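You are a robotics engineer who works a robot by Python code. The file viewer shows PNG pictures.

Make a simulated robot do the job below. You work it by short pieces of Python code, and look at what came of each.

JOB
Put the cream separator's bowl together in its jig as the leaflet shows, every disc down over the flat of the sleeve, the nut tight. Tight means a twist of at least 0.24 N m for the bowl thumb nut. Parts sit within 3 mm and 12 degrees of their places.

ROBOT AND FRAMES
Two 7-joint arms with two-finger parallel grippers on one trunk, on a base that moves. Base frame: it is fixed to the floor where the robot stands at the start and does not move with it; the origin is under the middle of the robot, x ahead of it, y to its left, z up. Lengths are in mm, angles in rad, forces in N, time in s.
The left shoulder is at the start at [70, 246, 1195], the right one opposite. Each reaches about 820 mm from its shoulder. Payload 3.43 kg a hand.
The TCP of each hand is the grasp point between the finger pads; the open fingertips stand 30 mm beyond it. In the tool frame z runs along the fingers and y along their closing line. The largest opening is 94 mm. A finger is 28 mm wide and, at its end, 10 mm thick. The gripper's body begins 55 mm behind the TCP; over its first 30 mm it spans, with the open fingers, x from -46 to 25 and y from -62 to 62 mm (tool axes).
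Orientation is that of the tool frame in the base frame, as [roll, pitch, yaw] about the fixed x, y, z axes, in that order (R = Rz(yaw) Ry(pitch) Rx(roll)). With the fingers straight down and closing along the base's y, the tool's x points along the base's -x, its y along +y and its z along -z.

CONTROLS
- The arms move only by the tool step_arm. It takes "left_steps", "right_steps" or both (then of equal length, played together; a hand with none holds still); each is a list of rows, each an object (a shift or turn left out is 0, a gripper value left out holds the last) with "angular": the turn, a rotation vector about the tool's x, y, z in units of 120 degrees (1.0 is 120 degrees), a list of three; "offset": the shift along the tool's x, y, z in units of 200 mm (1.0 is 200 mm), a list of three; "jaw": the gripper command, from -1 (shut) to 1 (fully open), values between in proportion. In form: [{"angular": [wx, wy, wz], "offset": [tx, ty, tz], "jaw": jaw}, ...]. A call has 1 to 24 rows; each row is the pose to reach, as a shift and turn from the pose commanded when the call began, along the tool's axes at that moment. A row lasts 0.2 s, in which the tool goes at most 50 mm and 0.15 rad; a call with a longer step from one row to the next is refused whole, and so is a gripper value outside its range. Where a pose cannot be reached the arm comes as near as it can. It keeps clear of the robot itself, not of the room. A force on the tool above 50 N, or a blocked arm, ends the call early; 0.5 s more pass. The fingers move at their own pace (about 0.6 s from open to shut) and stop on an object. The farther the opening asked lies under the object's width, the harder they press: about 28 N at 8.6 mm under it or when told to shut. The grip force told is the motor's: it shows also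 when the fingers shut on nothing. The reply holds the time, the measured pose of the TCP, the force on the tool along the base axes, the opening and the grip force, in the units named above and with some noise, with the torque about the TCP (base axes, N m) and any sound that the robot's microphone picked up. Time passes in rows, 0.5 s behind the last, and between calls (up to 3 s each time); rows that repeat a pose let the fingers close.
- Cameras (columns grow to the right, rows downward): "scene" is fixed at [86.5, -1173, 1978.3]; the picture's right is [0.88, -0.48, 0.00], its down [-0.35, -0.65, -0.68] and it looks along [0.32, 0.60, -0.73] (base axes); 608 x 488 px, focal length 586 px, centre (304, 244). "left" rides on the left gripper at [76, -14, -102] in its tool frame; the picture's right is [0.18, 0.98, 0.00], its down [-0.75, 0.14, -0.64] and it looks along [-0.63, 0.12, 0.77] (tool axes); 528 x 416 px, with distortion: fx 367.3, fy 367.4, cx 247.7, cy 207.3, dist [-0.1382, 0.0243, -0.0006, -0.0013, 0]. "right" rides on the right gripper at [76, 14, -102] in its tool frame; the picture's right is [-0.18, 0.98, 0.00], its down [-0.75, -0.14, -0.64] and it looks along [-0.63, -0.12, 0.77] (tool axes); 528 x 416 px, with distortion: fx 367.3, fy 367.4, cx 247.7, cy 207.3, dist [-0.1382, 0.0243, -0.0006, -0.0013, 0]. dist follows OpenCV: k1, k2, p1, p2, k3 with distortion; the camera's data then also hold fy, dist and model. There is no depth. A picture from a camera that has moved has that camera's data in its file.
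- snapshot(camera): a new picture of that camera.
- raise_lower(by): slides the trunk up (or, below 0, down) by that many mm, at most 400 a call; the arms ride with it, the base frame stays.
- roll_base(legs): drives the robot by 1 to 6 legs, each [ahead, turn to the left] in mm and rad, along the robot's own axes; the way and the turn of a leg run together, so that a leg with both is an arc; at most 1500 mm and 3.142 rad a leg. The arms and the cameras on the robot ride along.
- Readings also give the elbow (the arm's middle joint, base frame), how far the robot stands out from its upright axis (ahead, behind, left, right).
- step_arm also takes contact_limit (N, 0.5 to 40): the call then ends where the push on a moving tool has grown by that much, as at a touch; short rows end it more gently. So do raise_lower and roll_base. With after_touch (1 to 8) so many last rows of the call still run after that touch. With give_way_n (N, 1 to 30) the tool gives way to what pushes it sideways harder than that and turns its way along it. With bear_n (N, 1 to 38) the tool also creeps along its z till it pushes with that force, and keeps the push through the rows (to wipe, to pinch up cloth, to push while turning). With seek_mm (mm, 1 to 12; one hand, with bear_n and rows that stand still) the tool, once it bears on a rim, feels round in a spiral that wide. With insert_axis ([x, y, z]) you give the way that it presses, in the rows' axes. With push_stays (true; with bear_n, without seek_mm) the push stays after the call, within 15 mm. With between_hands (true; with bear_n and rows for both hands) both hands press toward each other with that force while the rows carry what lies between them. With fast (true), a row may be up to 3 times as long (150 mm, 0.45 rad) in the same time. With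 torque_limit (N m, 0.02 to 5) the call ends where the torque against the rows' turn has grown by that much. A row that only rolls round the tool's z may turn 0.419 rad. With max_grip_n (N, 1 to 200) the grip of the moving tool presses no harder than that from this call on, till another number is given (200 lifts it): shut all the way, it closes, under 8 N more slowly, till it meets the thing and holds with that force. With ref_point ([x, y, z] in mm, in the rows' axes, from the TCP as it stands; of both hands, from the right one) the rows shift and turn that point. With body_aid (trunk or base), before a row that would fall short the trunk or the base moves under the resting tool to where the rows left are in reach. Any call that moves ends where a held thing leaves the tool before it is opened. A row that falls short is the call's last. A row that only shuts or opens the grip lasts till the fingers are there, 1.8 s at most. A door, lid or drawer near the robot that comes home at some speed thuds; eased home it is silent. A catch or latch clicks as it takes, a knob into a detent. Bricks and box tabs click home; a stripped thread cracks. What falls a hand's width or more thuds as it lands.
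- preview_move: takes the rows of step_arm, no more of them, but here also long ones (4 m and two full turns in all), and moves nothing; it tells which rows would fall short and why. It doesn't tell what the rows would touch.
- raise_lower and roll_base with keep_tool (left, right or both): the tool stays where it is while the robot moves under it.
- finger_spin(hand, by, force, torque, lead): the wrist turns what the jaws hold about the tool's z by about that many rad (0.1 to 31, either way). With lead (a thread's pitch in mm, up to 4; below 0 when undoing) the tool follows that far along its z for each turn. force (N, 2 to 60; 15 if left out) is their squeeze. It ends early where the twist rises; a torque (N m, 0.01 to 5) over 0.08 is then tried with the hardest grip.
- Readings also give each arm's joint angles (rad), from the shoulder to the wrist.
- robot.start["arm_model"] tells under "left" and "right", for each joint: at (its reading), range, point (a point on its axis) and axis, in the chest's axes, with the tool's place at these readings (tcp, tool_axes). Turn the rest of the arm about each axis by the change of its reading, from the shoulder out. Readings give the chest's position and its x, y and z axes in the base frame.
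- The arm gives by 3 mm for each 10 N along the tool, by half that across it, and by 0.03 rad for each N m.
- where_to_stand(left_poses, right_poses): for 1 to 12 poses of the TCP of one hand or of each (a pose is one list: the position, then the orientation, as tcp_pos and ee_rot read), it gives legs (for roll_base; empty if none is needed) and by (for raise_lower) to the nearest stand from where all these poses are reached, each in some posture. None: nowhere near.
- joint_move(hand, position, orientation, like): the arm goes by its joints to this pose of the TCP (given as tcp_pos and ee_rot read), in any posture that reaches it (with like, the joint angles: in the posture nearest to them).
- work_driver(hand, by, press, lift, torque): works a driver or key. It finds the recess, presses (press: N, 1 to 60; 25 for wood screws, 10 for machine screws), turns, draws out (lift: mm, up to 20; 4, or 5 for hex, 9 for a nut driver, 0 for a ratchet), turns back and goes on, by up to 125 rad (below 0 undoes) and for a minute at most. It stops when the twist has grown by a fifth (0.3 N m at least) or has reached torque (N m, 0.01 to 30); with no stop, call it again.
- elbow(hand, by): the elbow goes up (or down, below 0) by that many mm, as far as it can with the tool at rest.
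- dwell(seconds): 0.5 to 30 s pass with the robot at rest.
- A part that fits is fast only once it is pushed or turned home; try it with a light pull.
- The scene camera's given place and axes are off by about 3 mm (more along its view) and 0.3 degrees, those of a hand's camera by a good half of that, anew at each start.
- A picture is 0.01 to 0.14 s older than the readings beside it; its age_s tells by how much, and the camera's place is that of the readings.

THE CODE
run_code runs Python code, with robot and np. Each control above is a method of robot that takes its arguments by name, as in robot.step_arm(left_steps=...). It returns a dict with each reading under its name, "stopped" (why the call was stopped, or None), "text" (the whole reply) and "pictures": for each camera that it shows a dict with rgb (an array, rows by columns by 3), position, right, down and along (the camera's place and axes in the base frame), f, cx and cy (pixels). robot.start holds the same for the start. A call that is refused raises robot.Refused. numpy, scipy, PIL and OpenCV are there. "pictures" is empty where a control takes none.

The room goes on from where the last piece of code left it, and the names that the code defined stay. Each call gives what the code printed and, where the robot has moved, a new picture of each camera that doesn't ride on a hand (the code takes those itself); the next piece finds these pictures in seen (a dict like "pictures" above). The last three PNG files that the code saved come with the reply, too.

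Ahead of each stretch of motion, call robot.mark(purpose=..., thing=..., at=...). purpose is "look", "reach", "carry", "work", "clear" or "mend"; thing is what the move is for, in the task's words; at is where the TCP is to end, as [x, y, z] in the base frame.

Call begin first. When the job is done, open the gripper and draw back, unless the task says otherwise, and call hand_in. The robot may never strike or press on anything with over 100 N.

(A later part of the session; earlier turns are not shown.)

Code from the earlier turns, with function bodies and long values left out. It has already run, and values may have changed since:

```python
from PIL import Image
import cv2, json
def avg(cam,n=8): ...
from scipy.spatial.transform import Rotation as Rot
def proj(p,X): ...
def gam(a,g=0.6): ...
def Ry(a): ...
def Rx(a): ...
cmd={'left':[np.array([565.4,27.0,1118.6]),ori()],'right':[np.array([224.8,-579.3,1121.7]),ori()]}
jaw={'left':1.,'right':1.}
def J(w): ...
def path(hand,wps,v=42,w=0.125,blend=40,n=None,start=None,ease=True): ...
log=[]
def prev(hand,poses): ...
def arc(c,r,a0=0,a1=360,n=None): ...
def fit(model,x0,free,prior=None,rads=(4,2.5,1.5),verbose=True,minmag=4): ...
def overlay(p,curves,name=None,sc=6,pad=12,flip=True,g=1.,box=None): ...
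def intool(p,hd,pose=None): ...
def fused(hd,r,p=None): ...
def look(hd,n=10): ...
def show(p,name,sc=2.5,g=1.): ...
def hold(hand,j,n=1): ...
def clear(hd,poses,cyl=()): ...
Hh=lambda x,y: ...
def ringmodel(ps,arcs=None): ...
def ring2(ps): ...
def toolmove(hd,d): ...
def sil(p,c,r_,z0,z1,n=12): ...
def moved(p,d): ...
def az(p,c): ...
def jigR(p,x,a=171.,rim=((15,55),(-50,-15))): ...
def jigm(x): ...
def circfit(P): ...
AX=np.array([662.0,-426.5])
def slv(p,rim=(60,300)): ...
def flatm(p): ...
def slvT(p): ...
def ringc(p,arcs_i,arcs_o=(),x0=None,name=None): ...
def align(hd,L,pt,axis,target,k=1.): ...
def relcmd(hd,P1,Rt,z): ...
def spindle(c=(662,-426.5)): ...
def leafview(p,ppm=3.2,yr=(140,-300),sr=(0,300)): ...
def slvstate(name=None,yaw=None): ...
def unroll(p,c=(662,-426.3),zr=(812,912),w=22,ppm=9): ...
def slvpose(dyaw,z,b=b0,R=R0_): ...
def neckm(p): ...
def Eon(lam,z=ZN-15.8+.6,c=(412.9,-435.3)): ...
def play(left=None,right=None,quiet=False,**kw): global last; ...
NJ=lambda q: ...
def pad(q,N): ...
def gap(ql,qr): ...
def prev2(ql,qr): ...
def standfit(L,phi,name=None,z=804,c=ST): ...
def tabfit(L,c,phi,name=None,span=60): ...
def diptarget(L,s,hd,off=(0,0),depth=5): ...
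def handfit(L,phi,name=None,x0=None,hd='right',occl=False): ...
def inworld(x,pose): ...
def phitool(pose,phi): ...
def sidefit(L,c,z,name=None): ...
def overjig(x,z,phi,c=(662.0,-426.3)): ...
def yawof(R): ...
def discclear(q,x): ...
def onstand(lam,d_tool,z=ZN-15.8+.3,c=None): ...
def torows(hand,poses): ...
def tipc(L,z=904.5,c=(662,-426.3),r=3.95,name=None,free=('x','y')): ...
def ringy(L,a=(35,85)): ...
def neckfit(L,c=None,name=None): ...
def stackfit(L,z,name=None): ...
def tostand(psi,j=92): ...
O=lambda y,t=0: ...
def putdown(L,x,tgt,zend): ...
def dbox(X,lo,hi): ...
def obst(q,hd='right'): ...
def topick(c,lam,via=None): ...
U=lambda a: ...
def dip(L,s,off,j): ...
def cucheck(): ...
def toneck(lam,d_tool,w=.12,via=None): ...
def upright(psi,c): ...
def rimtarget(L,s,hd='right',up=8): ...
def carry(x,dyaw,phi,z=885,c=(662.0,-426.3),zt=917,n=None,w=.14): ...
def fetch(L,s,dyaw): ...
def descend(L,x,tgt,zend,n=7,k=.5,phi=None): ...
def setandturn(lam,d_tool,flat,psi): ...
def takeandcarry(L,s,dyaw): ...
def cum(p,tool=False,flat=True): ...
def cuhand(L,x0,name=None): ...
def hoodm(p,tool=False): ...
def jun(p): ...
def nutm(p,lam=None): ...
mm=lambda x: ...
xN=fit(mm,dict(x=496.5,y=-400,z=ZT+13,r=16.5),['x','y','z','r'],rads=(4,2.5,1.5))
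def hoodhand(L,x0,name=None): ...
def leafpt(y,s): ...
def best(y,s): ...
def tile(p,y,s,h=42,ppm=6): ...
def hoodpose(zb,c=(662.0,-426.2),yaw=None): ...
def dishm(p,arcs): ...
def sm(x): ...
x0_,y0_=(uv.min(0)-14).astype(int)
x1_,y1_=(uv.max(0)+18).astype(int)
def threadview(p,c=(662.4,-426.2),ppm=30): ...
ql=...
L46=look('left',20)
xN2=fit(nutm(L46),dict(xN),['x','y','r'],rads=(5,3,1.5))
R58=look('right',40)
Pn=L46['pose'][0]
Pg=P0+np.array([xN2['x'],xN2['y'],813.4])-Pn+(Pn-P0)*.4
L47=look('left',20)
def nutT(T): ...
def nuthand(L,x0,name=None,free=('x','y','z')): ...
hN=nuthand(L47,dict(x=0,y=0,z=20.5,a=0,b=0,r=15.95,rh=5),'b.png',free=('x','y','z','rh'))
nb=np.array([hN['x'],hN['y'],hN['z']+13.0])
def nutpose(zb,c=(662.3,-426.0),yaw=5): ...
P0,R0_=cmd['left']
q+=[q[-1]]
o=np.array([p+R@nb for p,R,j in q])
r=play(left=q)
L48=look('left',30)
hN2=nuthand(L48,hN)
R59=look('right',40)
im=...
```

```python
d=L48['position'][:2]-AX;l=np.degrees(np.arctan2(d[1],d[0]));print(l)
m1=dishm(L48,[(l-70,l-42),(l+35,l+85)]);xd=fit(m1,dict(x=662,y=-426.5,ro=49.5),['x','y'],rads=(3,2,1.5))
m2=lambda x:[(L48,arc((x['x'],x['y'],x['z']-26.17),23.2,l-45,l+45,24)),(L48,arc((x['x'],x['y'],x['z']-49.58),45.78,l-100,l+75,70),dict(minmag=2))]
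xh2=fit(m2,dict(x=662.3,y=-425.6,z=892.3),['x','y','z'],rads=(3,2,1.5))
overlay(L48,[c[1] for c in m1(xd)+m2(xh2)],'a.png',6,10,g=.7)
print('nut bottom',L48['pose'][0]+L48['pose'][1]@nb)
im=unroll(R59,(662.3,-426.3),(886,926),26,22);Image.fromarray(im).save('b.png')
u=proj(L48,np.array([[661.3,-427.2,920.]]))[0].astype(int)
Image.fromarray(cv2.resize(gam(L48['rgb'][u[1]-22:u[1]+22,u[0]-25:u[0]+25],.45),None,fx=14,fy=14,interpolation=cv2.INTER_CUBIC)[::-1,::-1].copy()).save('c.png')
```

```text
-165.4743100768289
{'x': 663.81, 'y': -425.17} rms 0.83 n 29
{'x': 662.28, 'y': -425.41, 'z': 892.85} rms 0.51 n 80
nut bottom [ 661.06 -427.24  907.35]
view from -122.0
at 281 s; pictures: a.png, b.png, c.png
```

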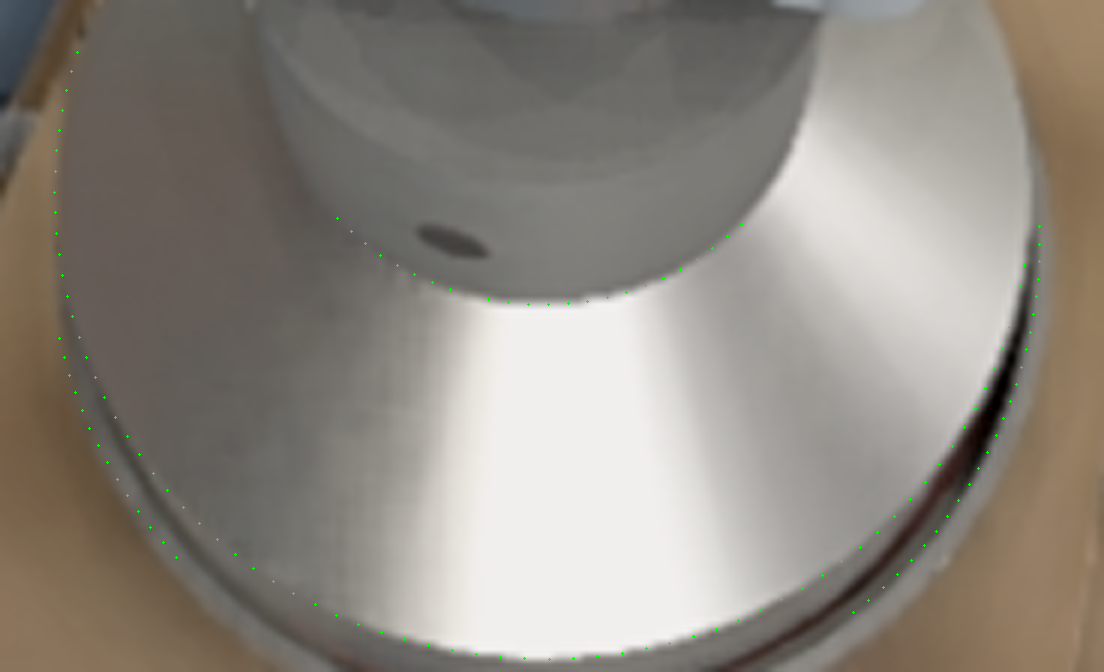

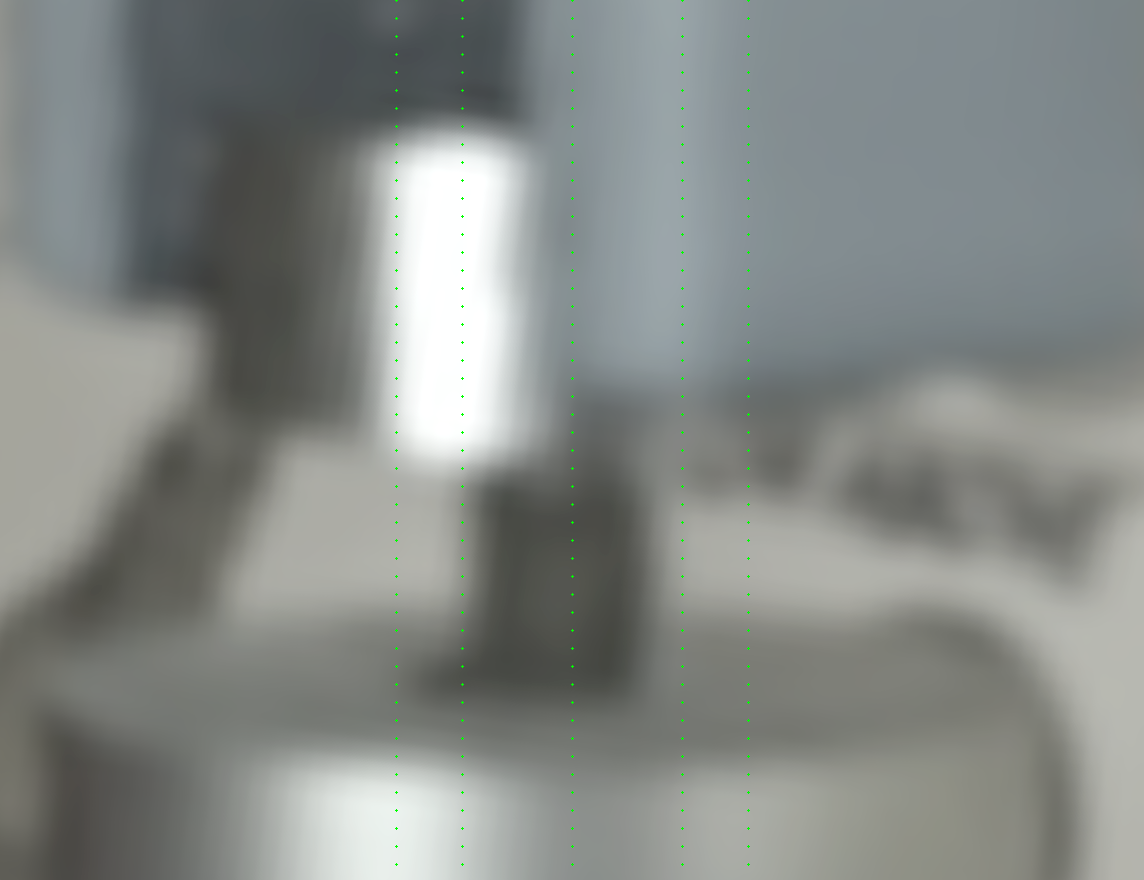

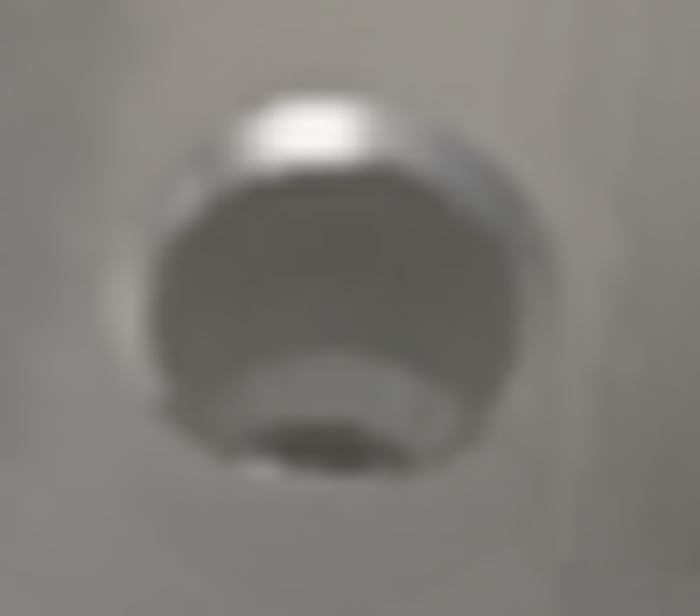

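```python
P0,R0_=cmd['left'];d=np.array([.9,1.3,0]);Rv=Rot.from_rotvec([-.002,.001,0]).as_matrix()@R0_
r=play(left=[(P0+d,Rv,None)]*4,bear_n=4)
zA=fused('left',r)[0][2];L49=look('left',12)
x=fit(lambda x:[(L49,)+c[1:] for c in m2(x)],xh2,['x','y'],rads=(3,2,1.5));print('nut bottom',L49['pose'][0]+L49['pose'][1]@nb)
```

```text
left tcp [ 661.5 -425.5  935.5] cmd [ 663.22 -424.79  941.58] yaw 0.084 z [    3.    -2. -1000.] F [0.0, -0.4, -0.7] T [-0.04, 0.01, 0.01] w 30.4 g 27.7
t 282.3 stopped: None ["left joints allow a turn about the tool's z of: [4.712, -1.745]"]
left fused-cmd [-1.71 -0.52 -6.17] [ 0.5  -3.39 -3.86]
{'x': 662.08, 'y': -424.83} rms 0.51 n 80
nut bottom [ 661.57 -425.27  901.83]
at 282 s; pictures: scene
```

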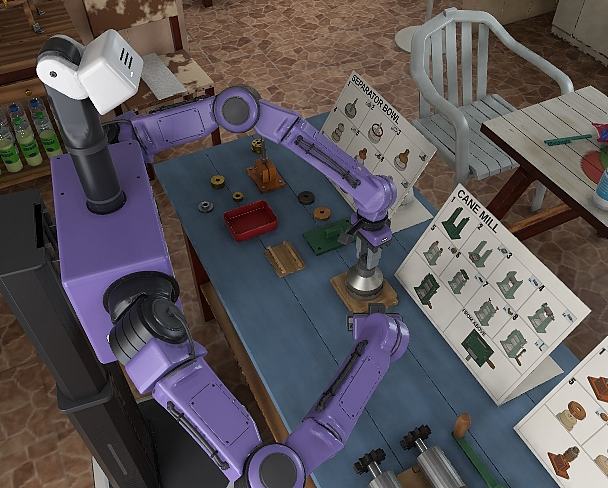

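```python
robot.mark(purpose='work',thing='bowl thumb nut',at=[662,-426,926])
angs=[0,0,.12,.35]+list(np.arange(.65,4.2,.3))+[4.15]
rows=[{'angular':[0,0,a/(2*np.pi/3)],'offset':[0,0,0]} for a in angs]
print(len(rows))
last=r=robot.step_arm(left_steps=rows,bear_n=4,torque_limit=.15);log.append(r);print(r['text'])
cmd['left']=list(fused('left',r))
L50=look('left',20);show(L50,'a.png',2,.7);print('nut bottom',L50['pose'][0]+L50['pose'][1]@nb)
x=nuthand(L50,hN)
R60=look('right',30);Image.fromarray(unroll(R60,(662.3,-426.3),(880,926),30,18)).save('b.png')
```

```text
17
time_s: 286.2
left_tcp_pos: [662.4, -425.3, 932.9]
left_ee_rot: [3.14, 0.0, -0.923]
left_force: [-1.1, -2.0, 2.7]
left_ft_torque: [-0.05, 0.0, 0.03]
left_width: 30.4
left_grasp_force: 28.2
left_joint angles: [1.665, 0.075, 1.18, 1.054, -0.841, -1.534, -2.539]
left_elbow: [485.0, -153.7, 1208.1]
right_tcp_pos: [569.4, -590.8, 930.9]
right_ee_rot: [-3.137, 0.789, -2.077]
right_force: [0.0, 0.0, 0.2]
right_ft_torque: [0.0, 0.0, 0.01]
right_width: 83.4
right_grasp_force: 0.0
right_joint angles: [0.771, 1.098, 2.147, 1.874, -1.178, -1.016, -0.456]
right_elbow: [201.9, -853.6, 1091.5]
left joints allow a turn about the tool's z of: [0.524, -5.236]
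trunk travel left (down, up): [-771.0, 69.0]
robot x, y, heading: [88.5, -337.3, -0.158]
stands out: [670.0, 272.0, 318.0, 569.0]
chest position: [89.5, -336.6, 1191.6]
chest axes: [[0.9881, -0.1539, 0.0003], [0.1539, 0.9881, 0.0006], [-0.0004, -0.0005, 1.0]]
left fused-cmd [-0.34 -0.44  0.07] [-0.28 -0.28 -0.61]
nut bottom [ 661.72 -425.74  899.4 ]
{'x': -0.37, 'y': 0.14, 'z': 21.14} rms 0.12 n 72
right fused-cmd [-1.   -0.86  0.37] [-1.11 -3.12 -2.85]
view from -122.0
at 286 s; pictures: scene, a.png, b.png
```

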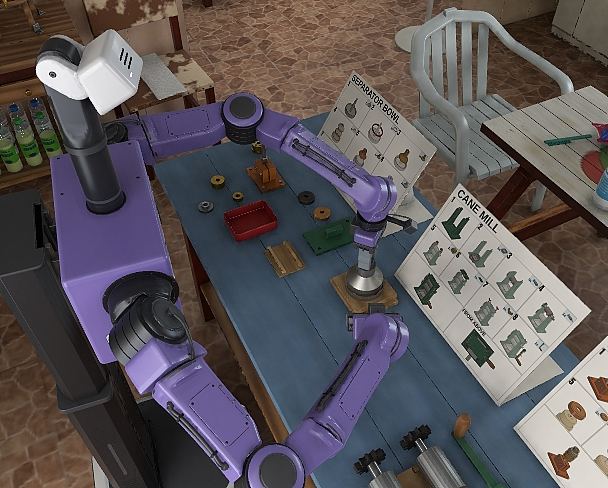

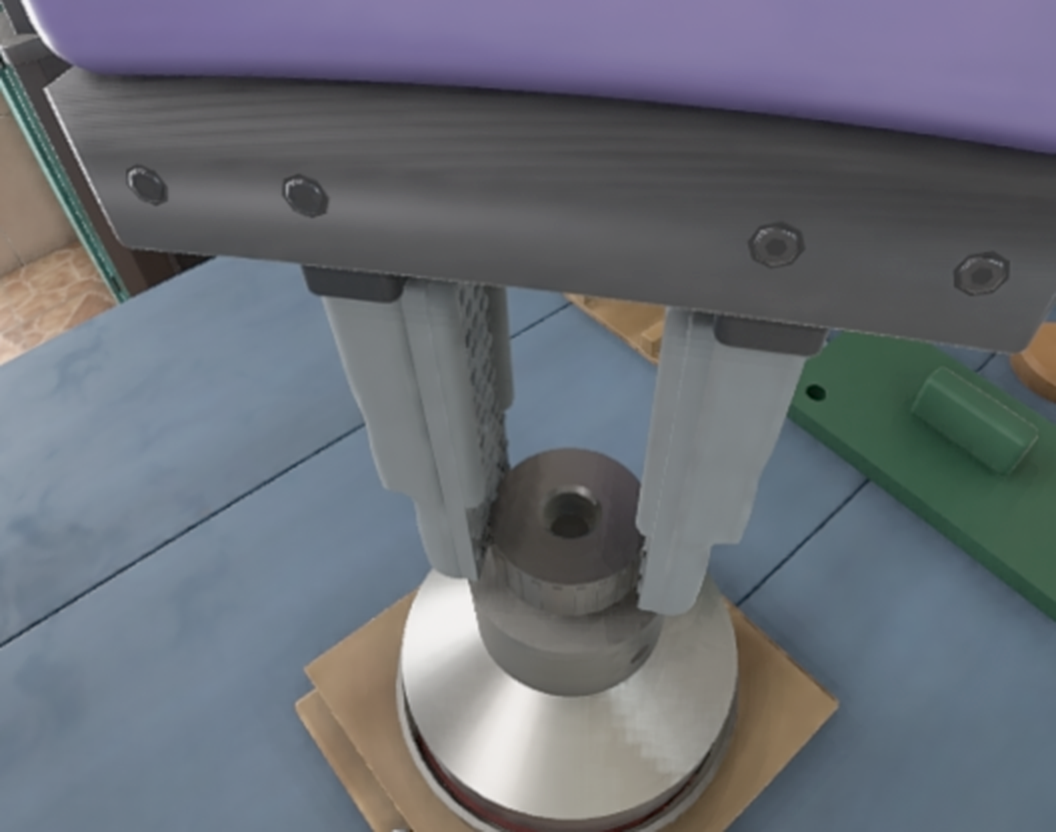

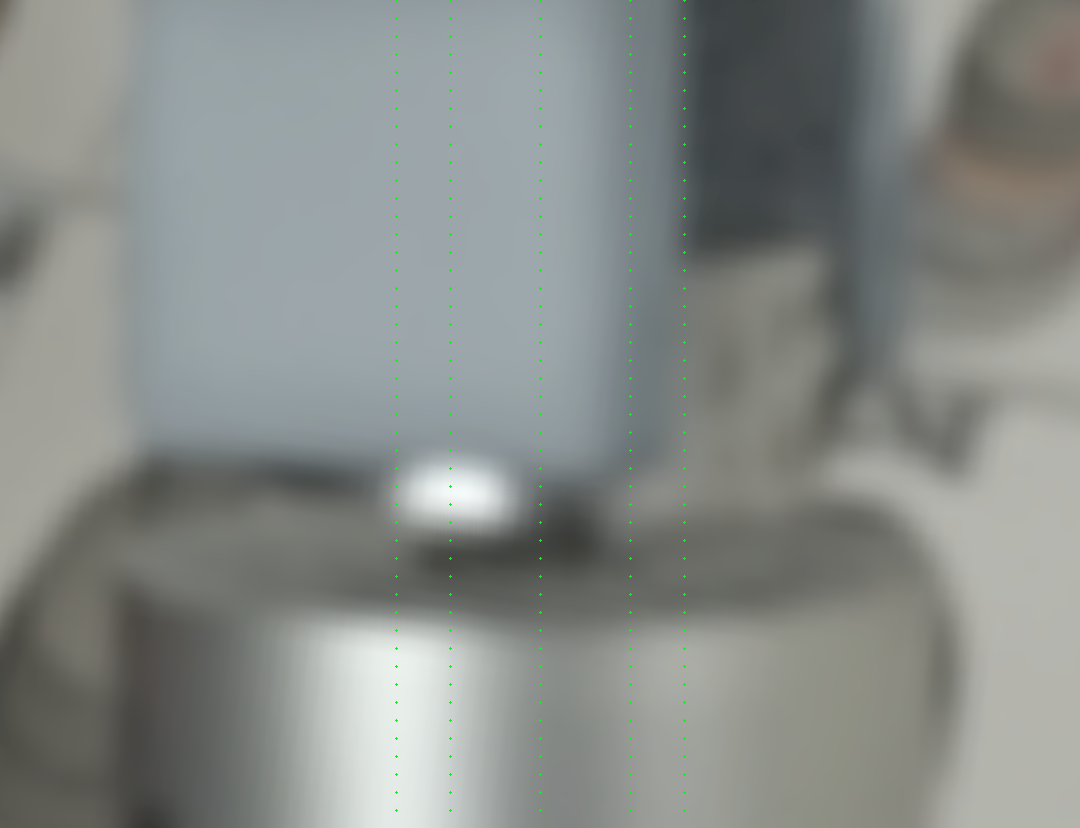

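```python
last=r=robot.finger_spin(hand='left',by=12.5,force=15,torque=.35,lead=1.5);log.append(r);print(r['text'])
cmd['left']=list(fused('left',r));jaw['left']=J(r['left_width'])
L51=look('left',20);show(L51,'a.png',2,.7)
x=nuthand(L51,dict(hN,z=21),'c.png');print('nut top',inworld(dict(x,phi=0),L51['pose']))
R61=look('right',30);Image.fromarray(unroll(R61,(662.3,-426.3),(880,926),30,18)).save('b.png')
```

```text
time_s: 335.5
left_tcp_pos: [662.3, -425.9, 928.4]
left_ee_rot: [3.133, 0.011, -0.891]
left_force: [-0.4, -0.1, -0.4]
left_mean force: [-0.24, 0.07, -0.35]
left_ft_torque: [0.03, -0.03, -0.03]
left_width: 47.6
left_grasp_force: 0.1
left_joint angles: [1.791, -0.014, 0.918, 1.035, -0.6, -1.381, -2.641]
left_elbow: [475.9, -175.7, 1236.1]
right_tcp_pos: [569.8, -590.6, 930.7]
right_ee_rot: [-3.138, 0.786, -2.077]
right_force: [-0.3, -0.1, -0.4]
right_mean force: [0.06, 0.12, -0.19]
right_ft_torque: [0.01, 0.0, -0.01]
right_width: 83.4
right_grasp_force: 0.1
right_joint angles: [0.77, 1.096, 2.145, 1.873, -1.18, -1.014, -0.459]
right_elbow: [201.9, -853.6, 1091.5]
trunk travel left (down, up): [-773.0, 67.0]
robot x, y, heading: [88.5, -337.3, -0.157]
stands out: [673.0, 272.0, 312.0, 569.0]
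chest position: [89.9, -336.5, 1192.7]
chest axes: [[0.9881, -0.1538, -0.0001], [0.1538, 0.9881, 0.0004], [0.0001, -0.0004, 1.0]]
fingers rolled: 12.497
strokes: 5
left fused-cmd [-0.34 -0.16  0.62] [-0.1  -0.07 -0.27]
{'x': -0.28, 'y': -0.1, 'z': 20.56} rms 0.42 n 72
nut top (array([ 660.85, -425.64,  908.75]), array([ 0.01, -0.  ,  1.  ]), np.float64(-51.138335078208215))
right fused-cmd [-0.72 -0.47  0.14] [-2.04 -2.3  -1.86]
view from -122.0
at 336 s; pictures: scene, a.png, c.png, b.png
```

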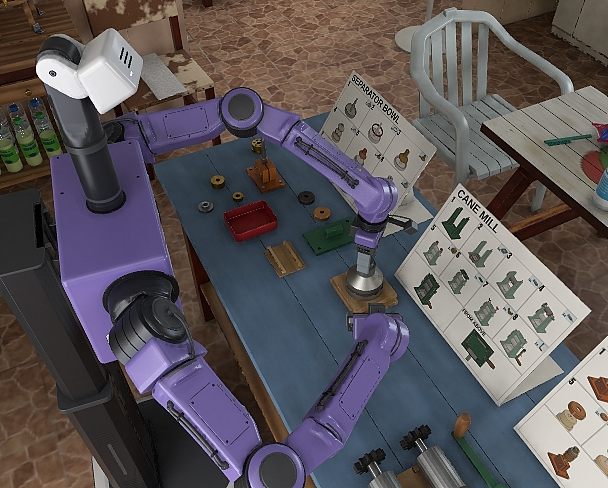

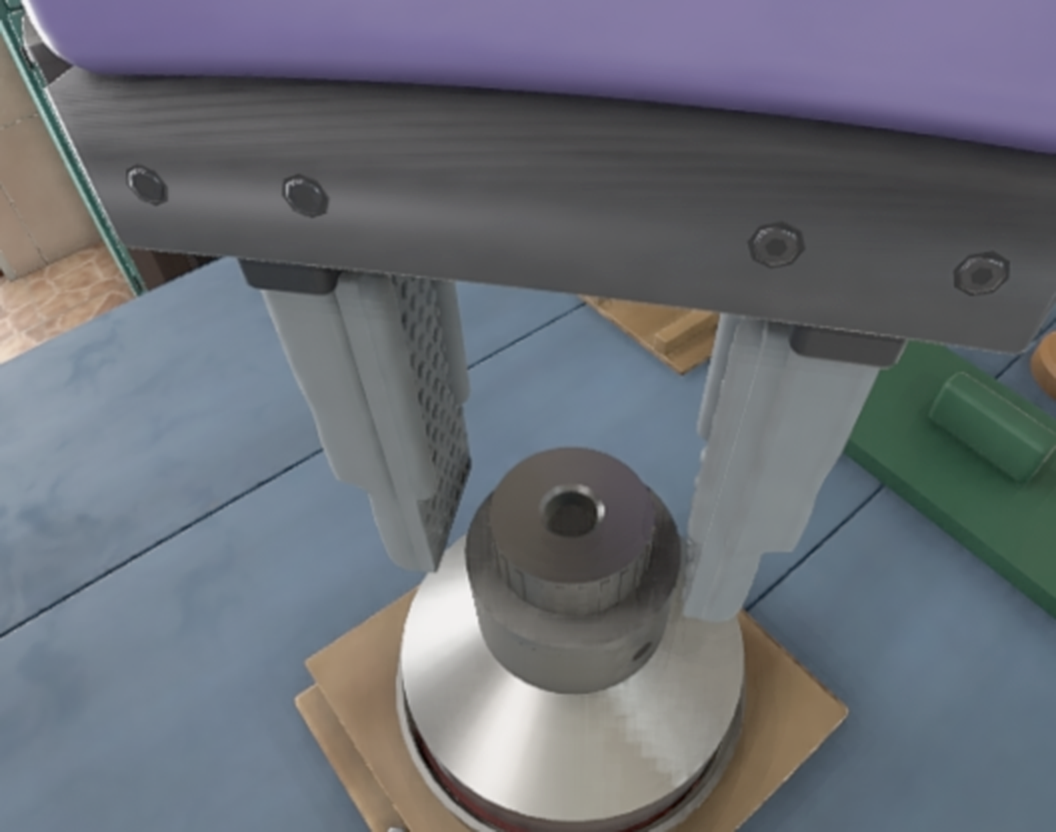

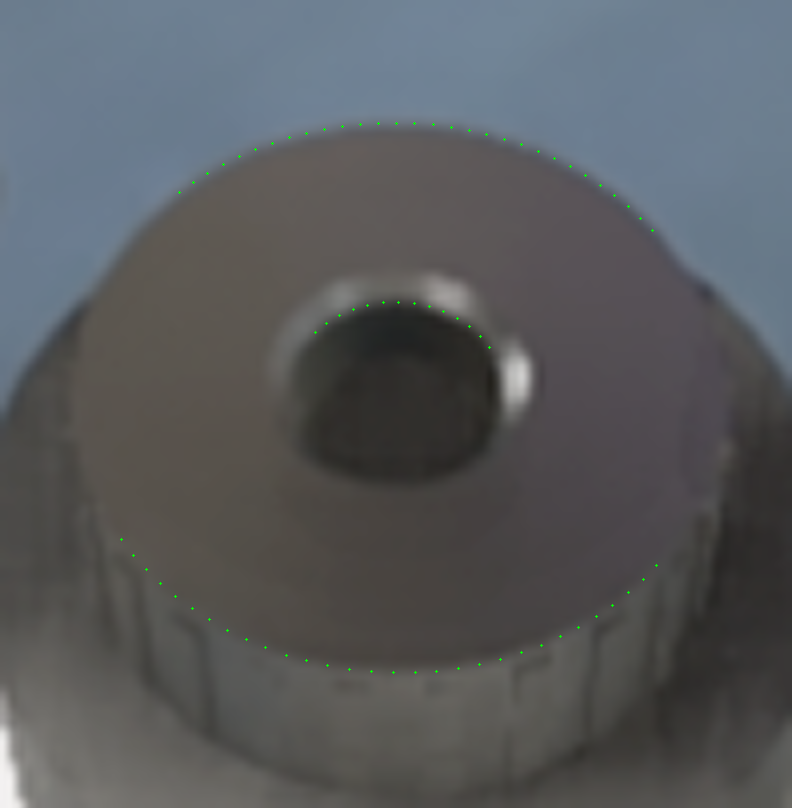

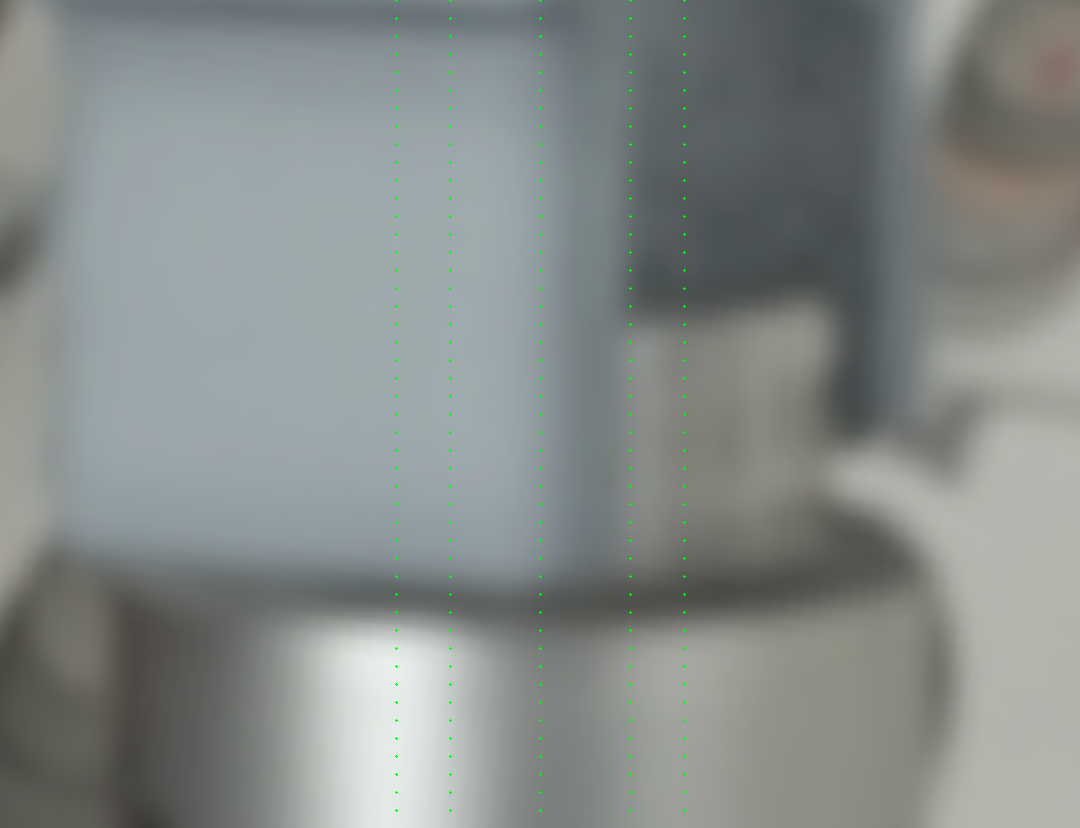

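```python
last=r=robot.finger_spin(hand='left',by=19,force=15,torque=.34,lead=1.5);log.append(r);print(r['text'])
cmd['left']=list(fused('left',r));jaw['left']=J(r['left_width'])
L52=look('left',20);show(L52,'a.png',2,.7)
x=nuthand(L52,dict(hN,z=21),'c.png');print('nut top',inworld(dict(x,phi=0),L52['pose']))
R62=look('right',30);Image.fromarray(unroll(R62,(662.3,-426.3),(880,926),30,18)).save('b.png')
```

```text
time_s: 381.7
left_tcp_pos: [663.1, -426.3, 926.1]
left_ee_rot: [-3.135, 0.017, -0.451]
left_force: [-0.1, 0.2, 1.2]
left_mean force: [0.0, 0.2, 0.14]
left_ft_torque: [0.02, 0.01, 0.01]
left_width: 47.3
left_grasp_force: 0.1
left_joint angles: [1.798, -0.038, 0.881, 1.021, -0.571, -1.367, -2.213]
left_elbow: [472.5, -180.8, 1241.2]
right_tcp_pos: [569.9, -590.5, 930.8]
right_ee_rot: [-3.138, 0.786, -2.077]
right_force: [-1.3, -0.5, 0.1]
right_mean force: [-0.08, -0.14, 0.03]
right_ft_torque: [-0.02, 0.0, -0.03]
right_width: 83.4
right_grasp_force: 0.0
right_joint angles: [0.77, 1.096, 2.145, 1.873, -1.18, -1.014, -0.459]
right_elbow: [200.7, -849.5, 1092.9]
trunk travel left (down, up): [-773.0, 67.0]
robot x, y, heading: [88.5, -337.3, -0.157]
stands out: [683.0, 272.0, 311.0, 569.0]
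chest position: [90.0, -336.3, 1192.8]
chest axes: [[0.9881, -0.1538, -0.0002], [0.1538, 0.9881, 0.0002], [0.0001, -0.0002, 1.0]]
fingers rolled: 8.901
strokes: 5
stopped: the twist at the wrist rose to the torque asked for
left fused-cmd [-0.49 -0.2   0.07] [-0.61 -0.03  0.6 ]
{'x': -0.67, 'y': 0.1, 'z': 19.22} rms 0.55 n 70
nut top (array([ 660.78, -426.1 ,  906.6 ]), array([ 0.01, -0.01,  1.  ]), np.float64(-25.80390268749005))
right fused-cmd [-0.62 -0.32  0.19] [-2.17 -2.26 -1.86]
view from -122.0
at 382 s; pictures: scene, a.png, c.png, b.png
```

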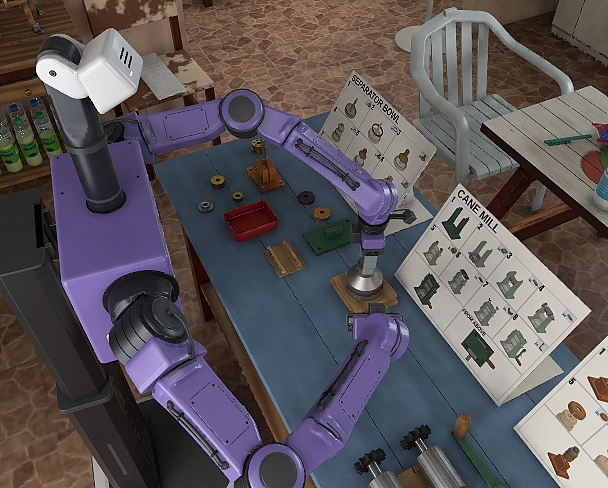

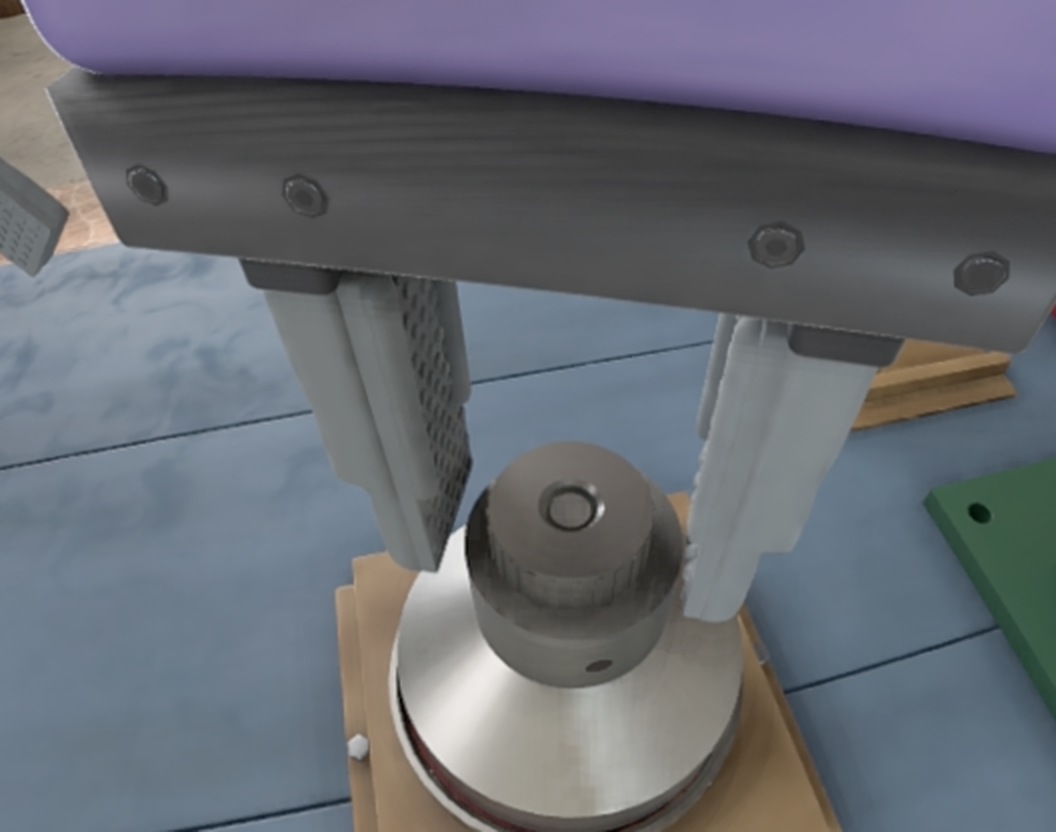

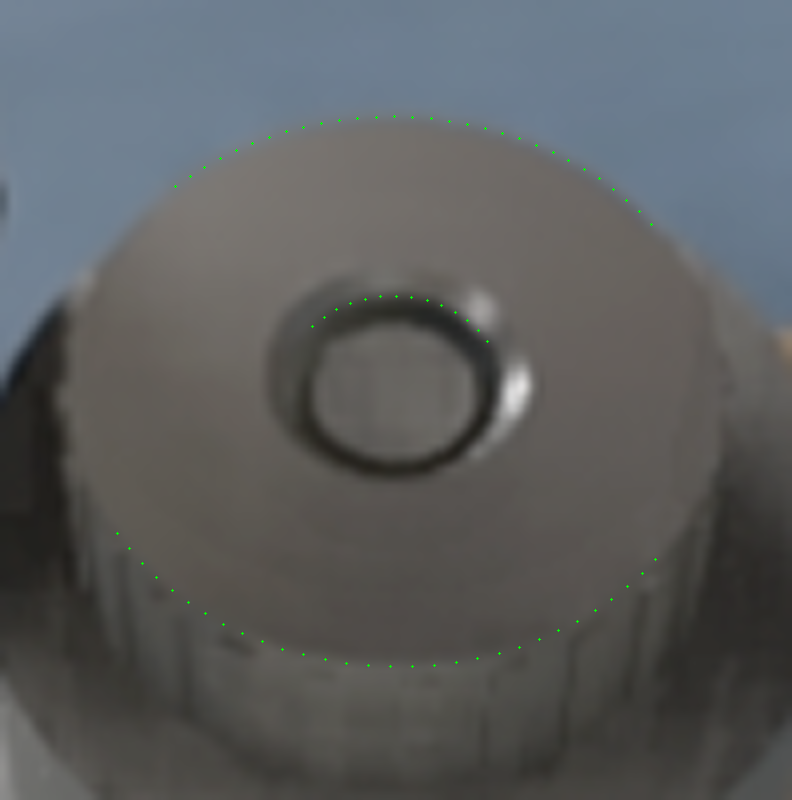

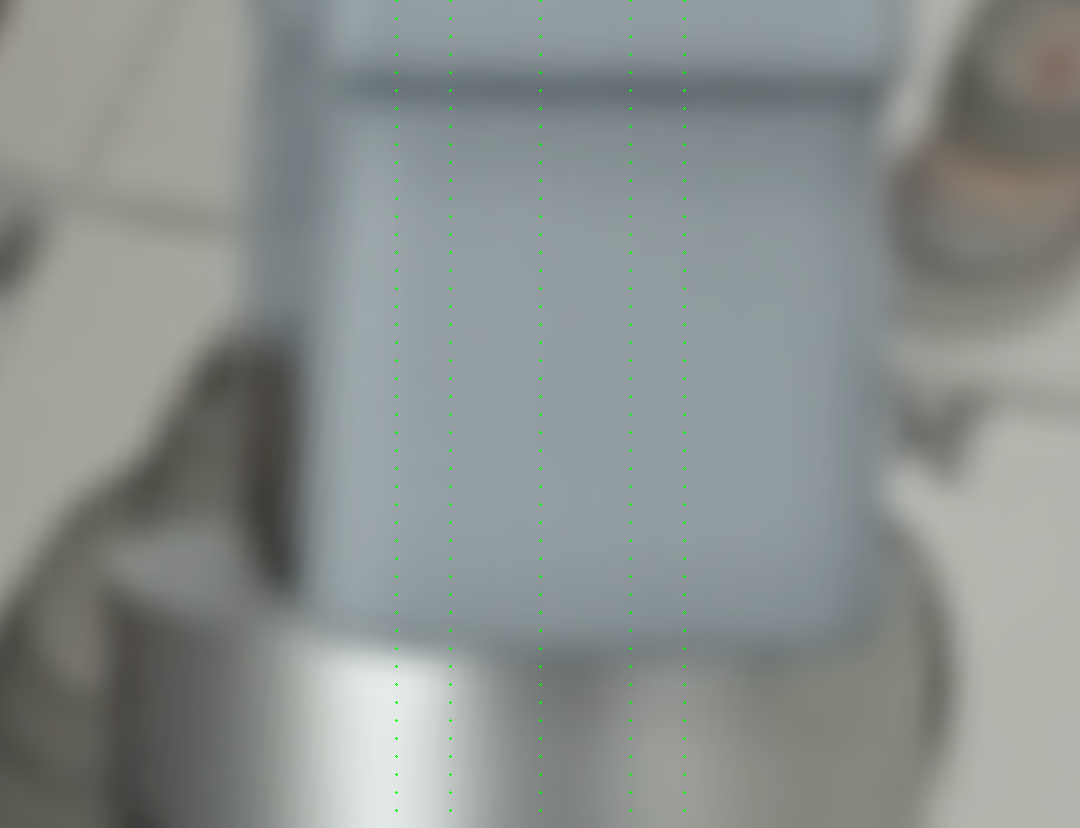

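```python
p0,R0=cmd['left']
q=path('left',[(p0+[0,0,70],R0,J(60)),(np.array([585,-320,1010.]),R0,J(70))],blend=25)
prev('left',q)
print(gap(q,[(cmd['right'][0],cmd['right'][1],None)]))
for x in q: print(np.round(x[0]))
pr=look('right',30)
u=unroll(pr,(662.3,-426.3),(880,926),30,18)
```

```text
every row is in reach
[125. 131. 147. 164. 181. 197. 206.]
[ 662. -426.  943.]
[ 662. -426.  975.]
[ 649. -408.  998.]
[ 628. -380. 1002.]
[ 608. -351. 1006.]
[ 592. -330. 1009.]
[ 585. -320. 1010.]
right fused-cmd [-0.62 -0.32  0.19] [-2.17 -2.26 -1.86]
view from -122.0
at 382 s; pictures: scene
```

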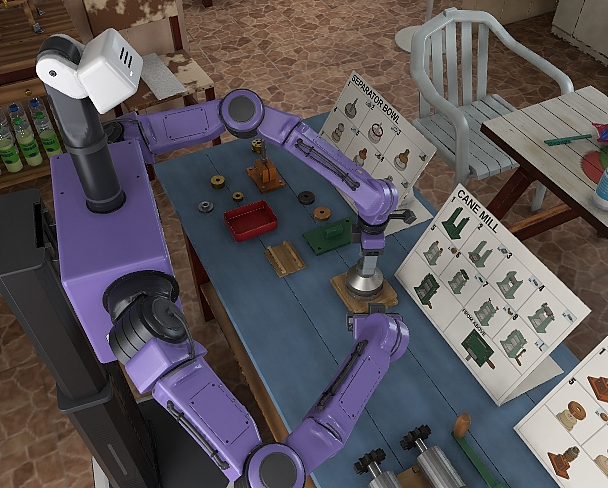

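```python
show(pr,'r_now.png',2)
```

```text
at 382 s; pictures: r_now.png
```

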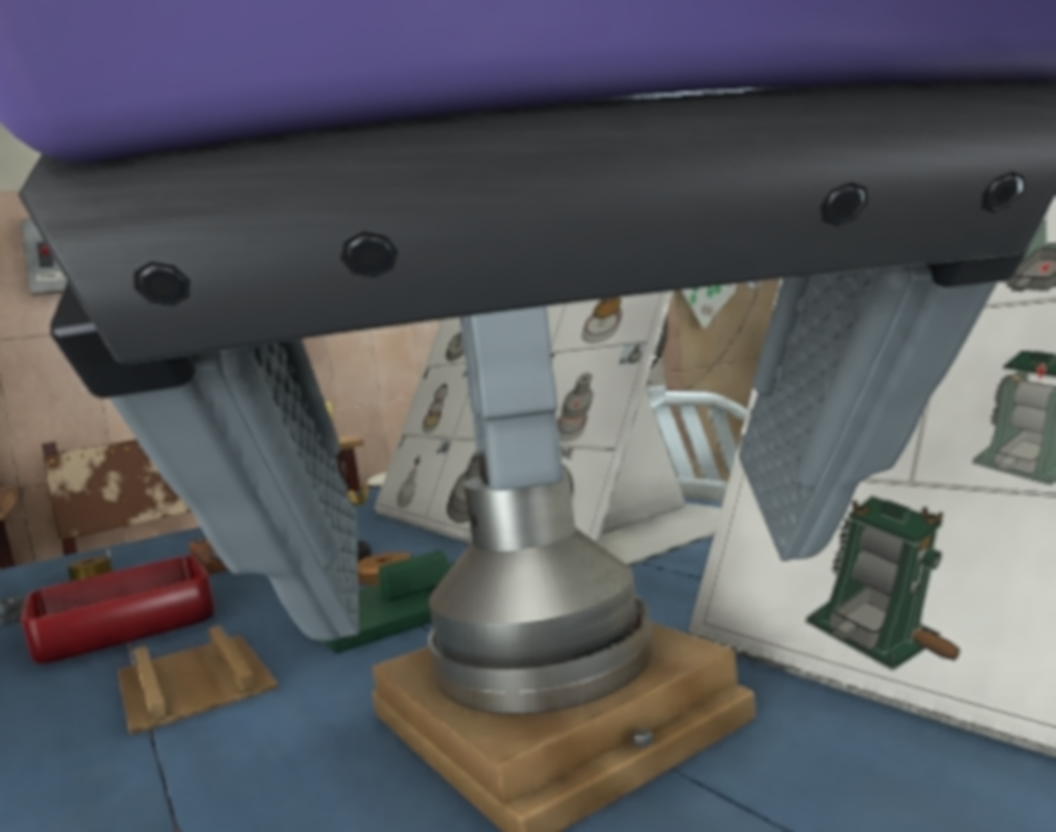

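```python
robot.mark(purpose='clear',thing='bowl thumb nut',at=[585,-320,1010])
r=play(left=q)
pr=look('right',30)
show(pr,'r_now.png',2)
from PIL import Image
Image.fromarray(unroll(pr,(662.3,-426.3),(790,926),58,7)).save('side.png')
pl=look('left',20); show(pl,'l_now.png',2)
```

```text
left tcp [ 585.5 -320.7 1009.7] cmd [ 585. -320. 1010.] yaw 2.688 z [  -12.    13. -1000.] F [0.2, -0.8, -1.3] T [-0.03, -0.02, 0.01] w 70.3 g 0.0
t 383.8 stopped: None ["left joints allow a turn about the tool's z of: [1.745, -3.491]"]
right fused-cmd [-0.55 -0.5  -0.09] [-1.92 -1.92 -2.39]
view from -122.0
left fused-cmd [-0.5  -1.04 -0.17] [ 0.12 -0.56 -2.16]
at 384 s; pictures: scene, r_now.png, side.png, l_now.png
```

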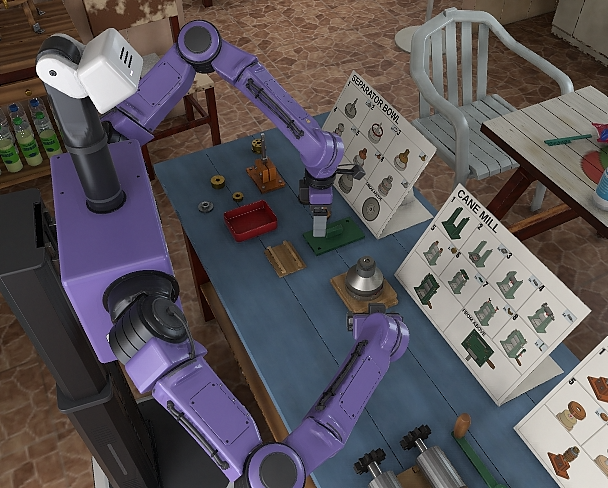

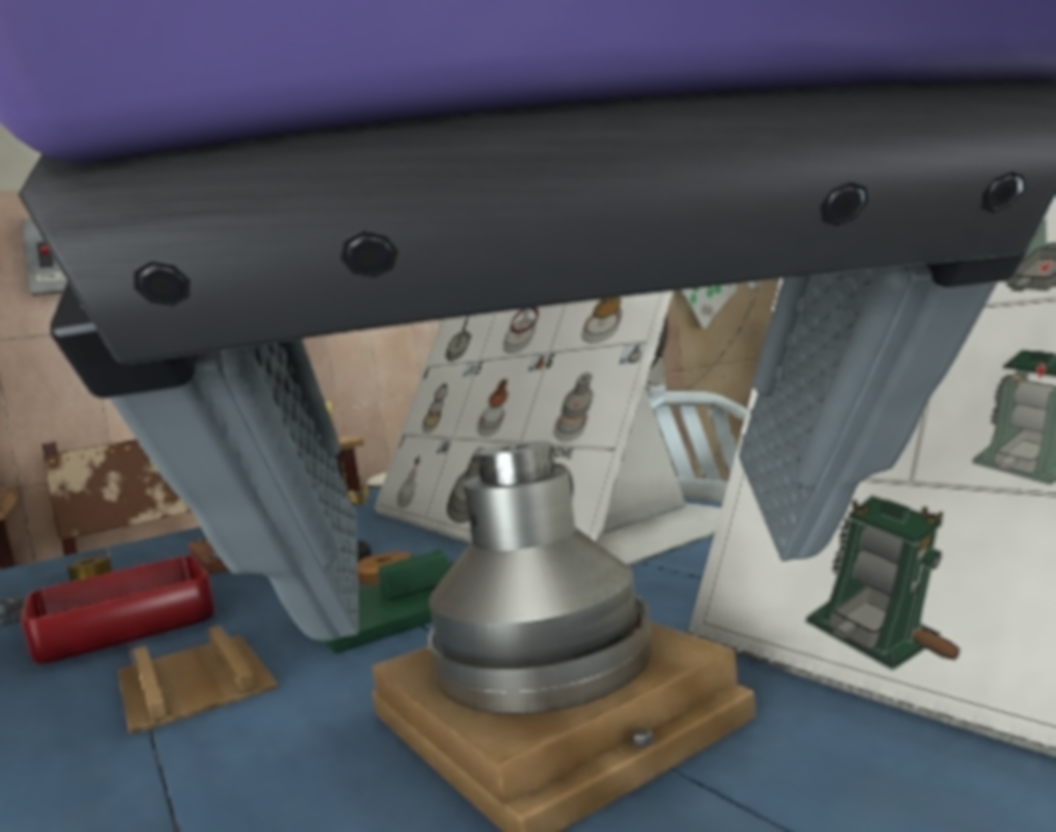

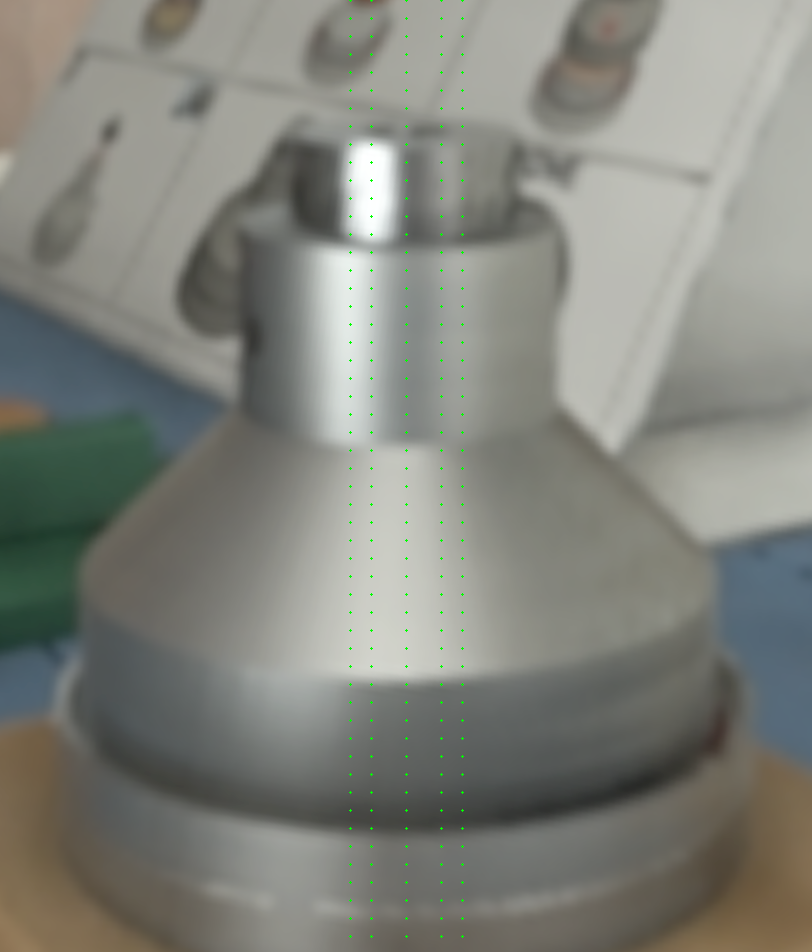

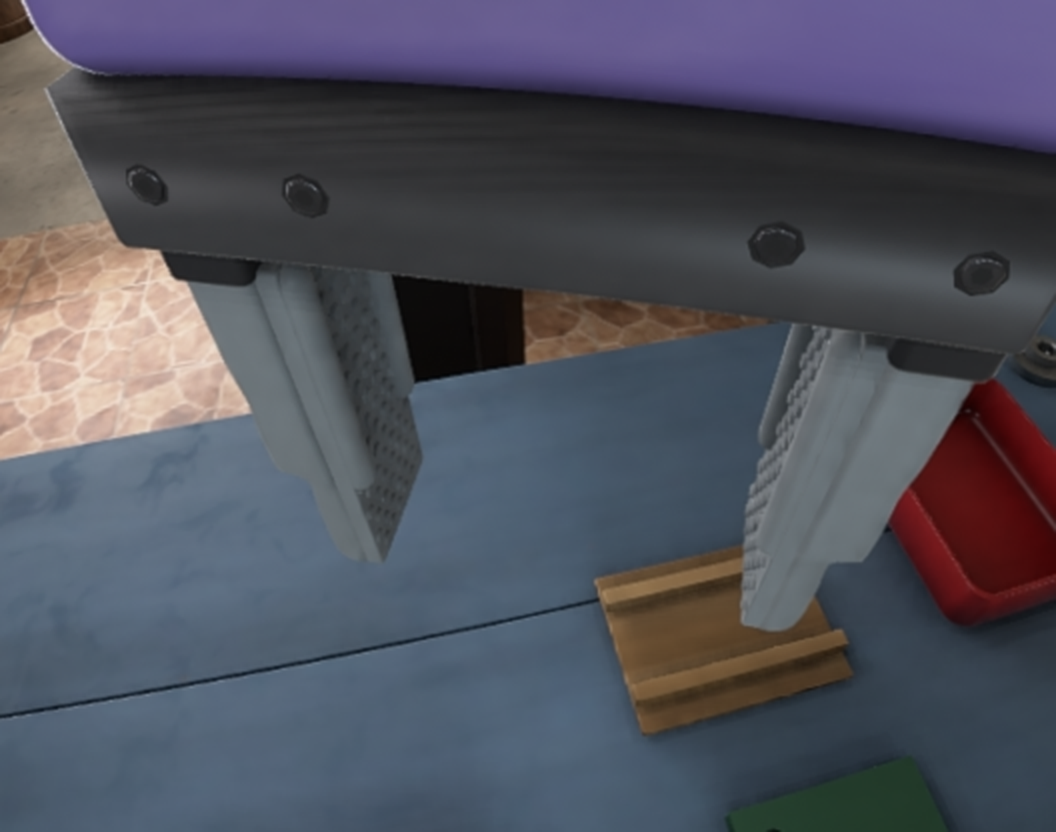

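```python
s0=robot.start['pictures']['scene']['rgb']; s1=avg('scene',20)['rgb']
def cr(a): return cv2.resize(np.asarray(a).astype(np.uint8)[90:488,140:608],None,fx=2,fy=2,interpolation=cv2.INTER_CUBIC)
Image.fromarray(np.hstack([cr(s0),cr(s1)])).save('cmp.png')
Image.fromarray(cv2.resize(np.asarray(s1).astype(np.uint8)[160:330,300:430],None,fx=6,fy=6,interpolation=cv2.INTER_CUBIC)).save('fin.png')
```

```text
at 384 s; pictures: cmp.png, fin.png
```

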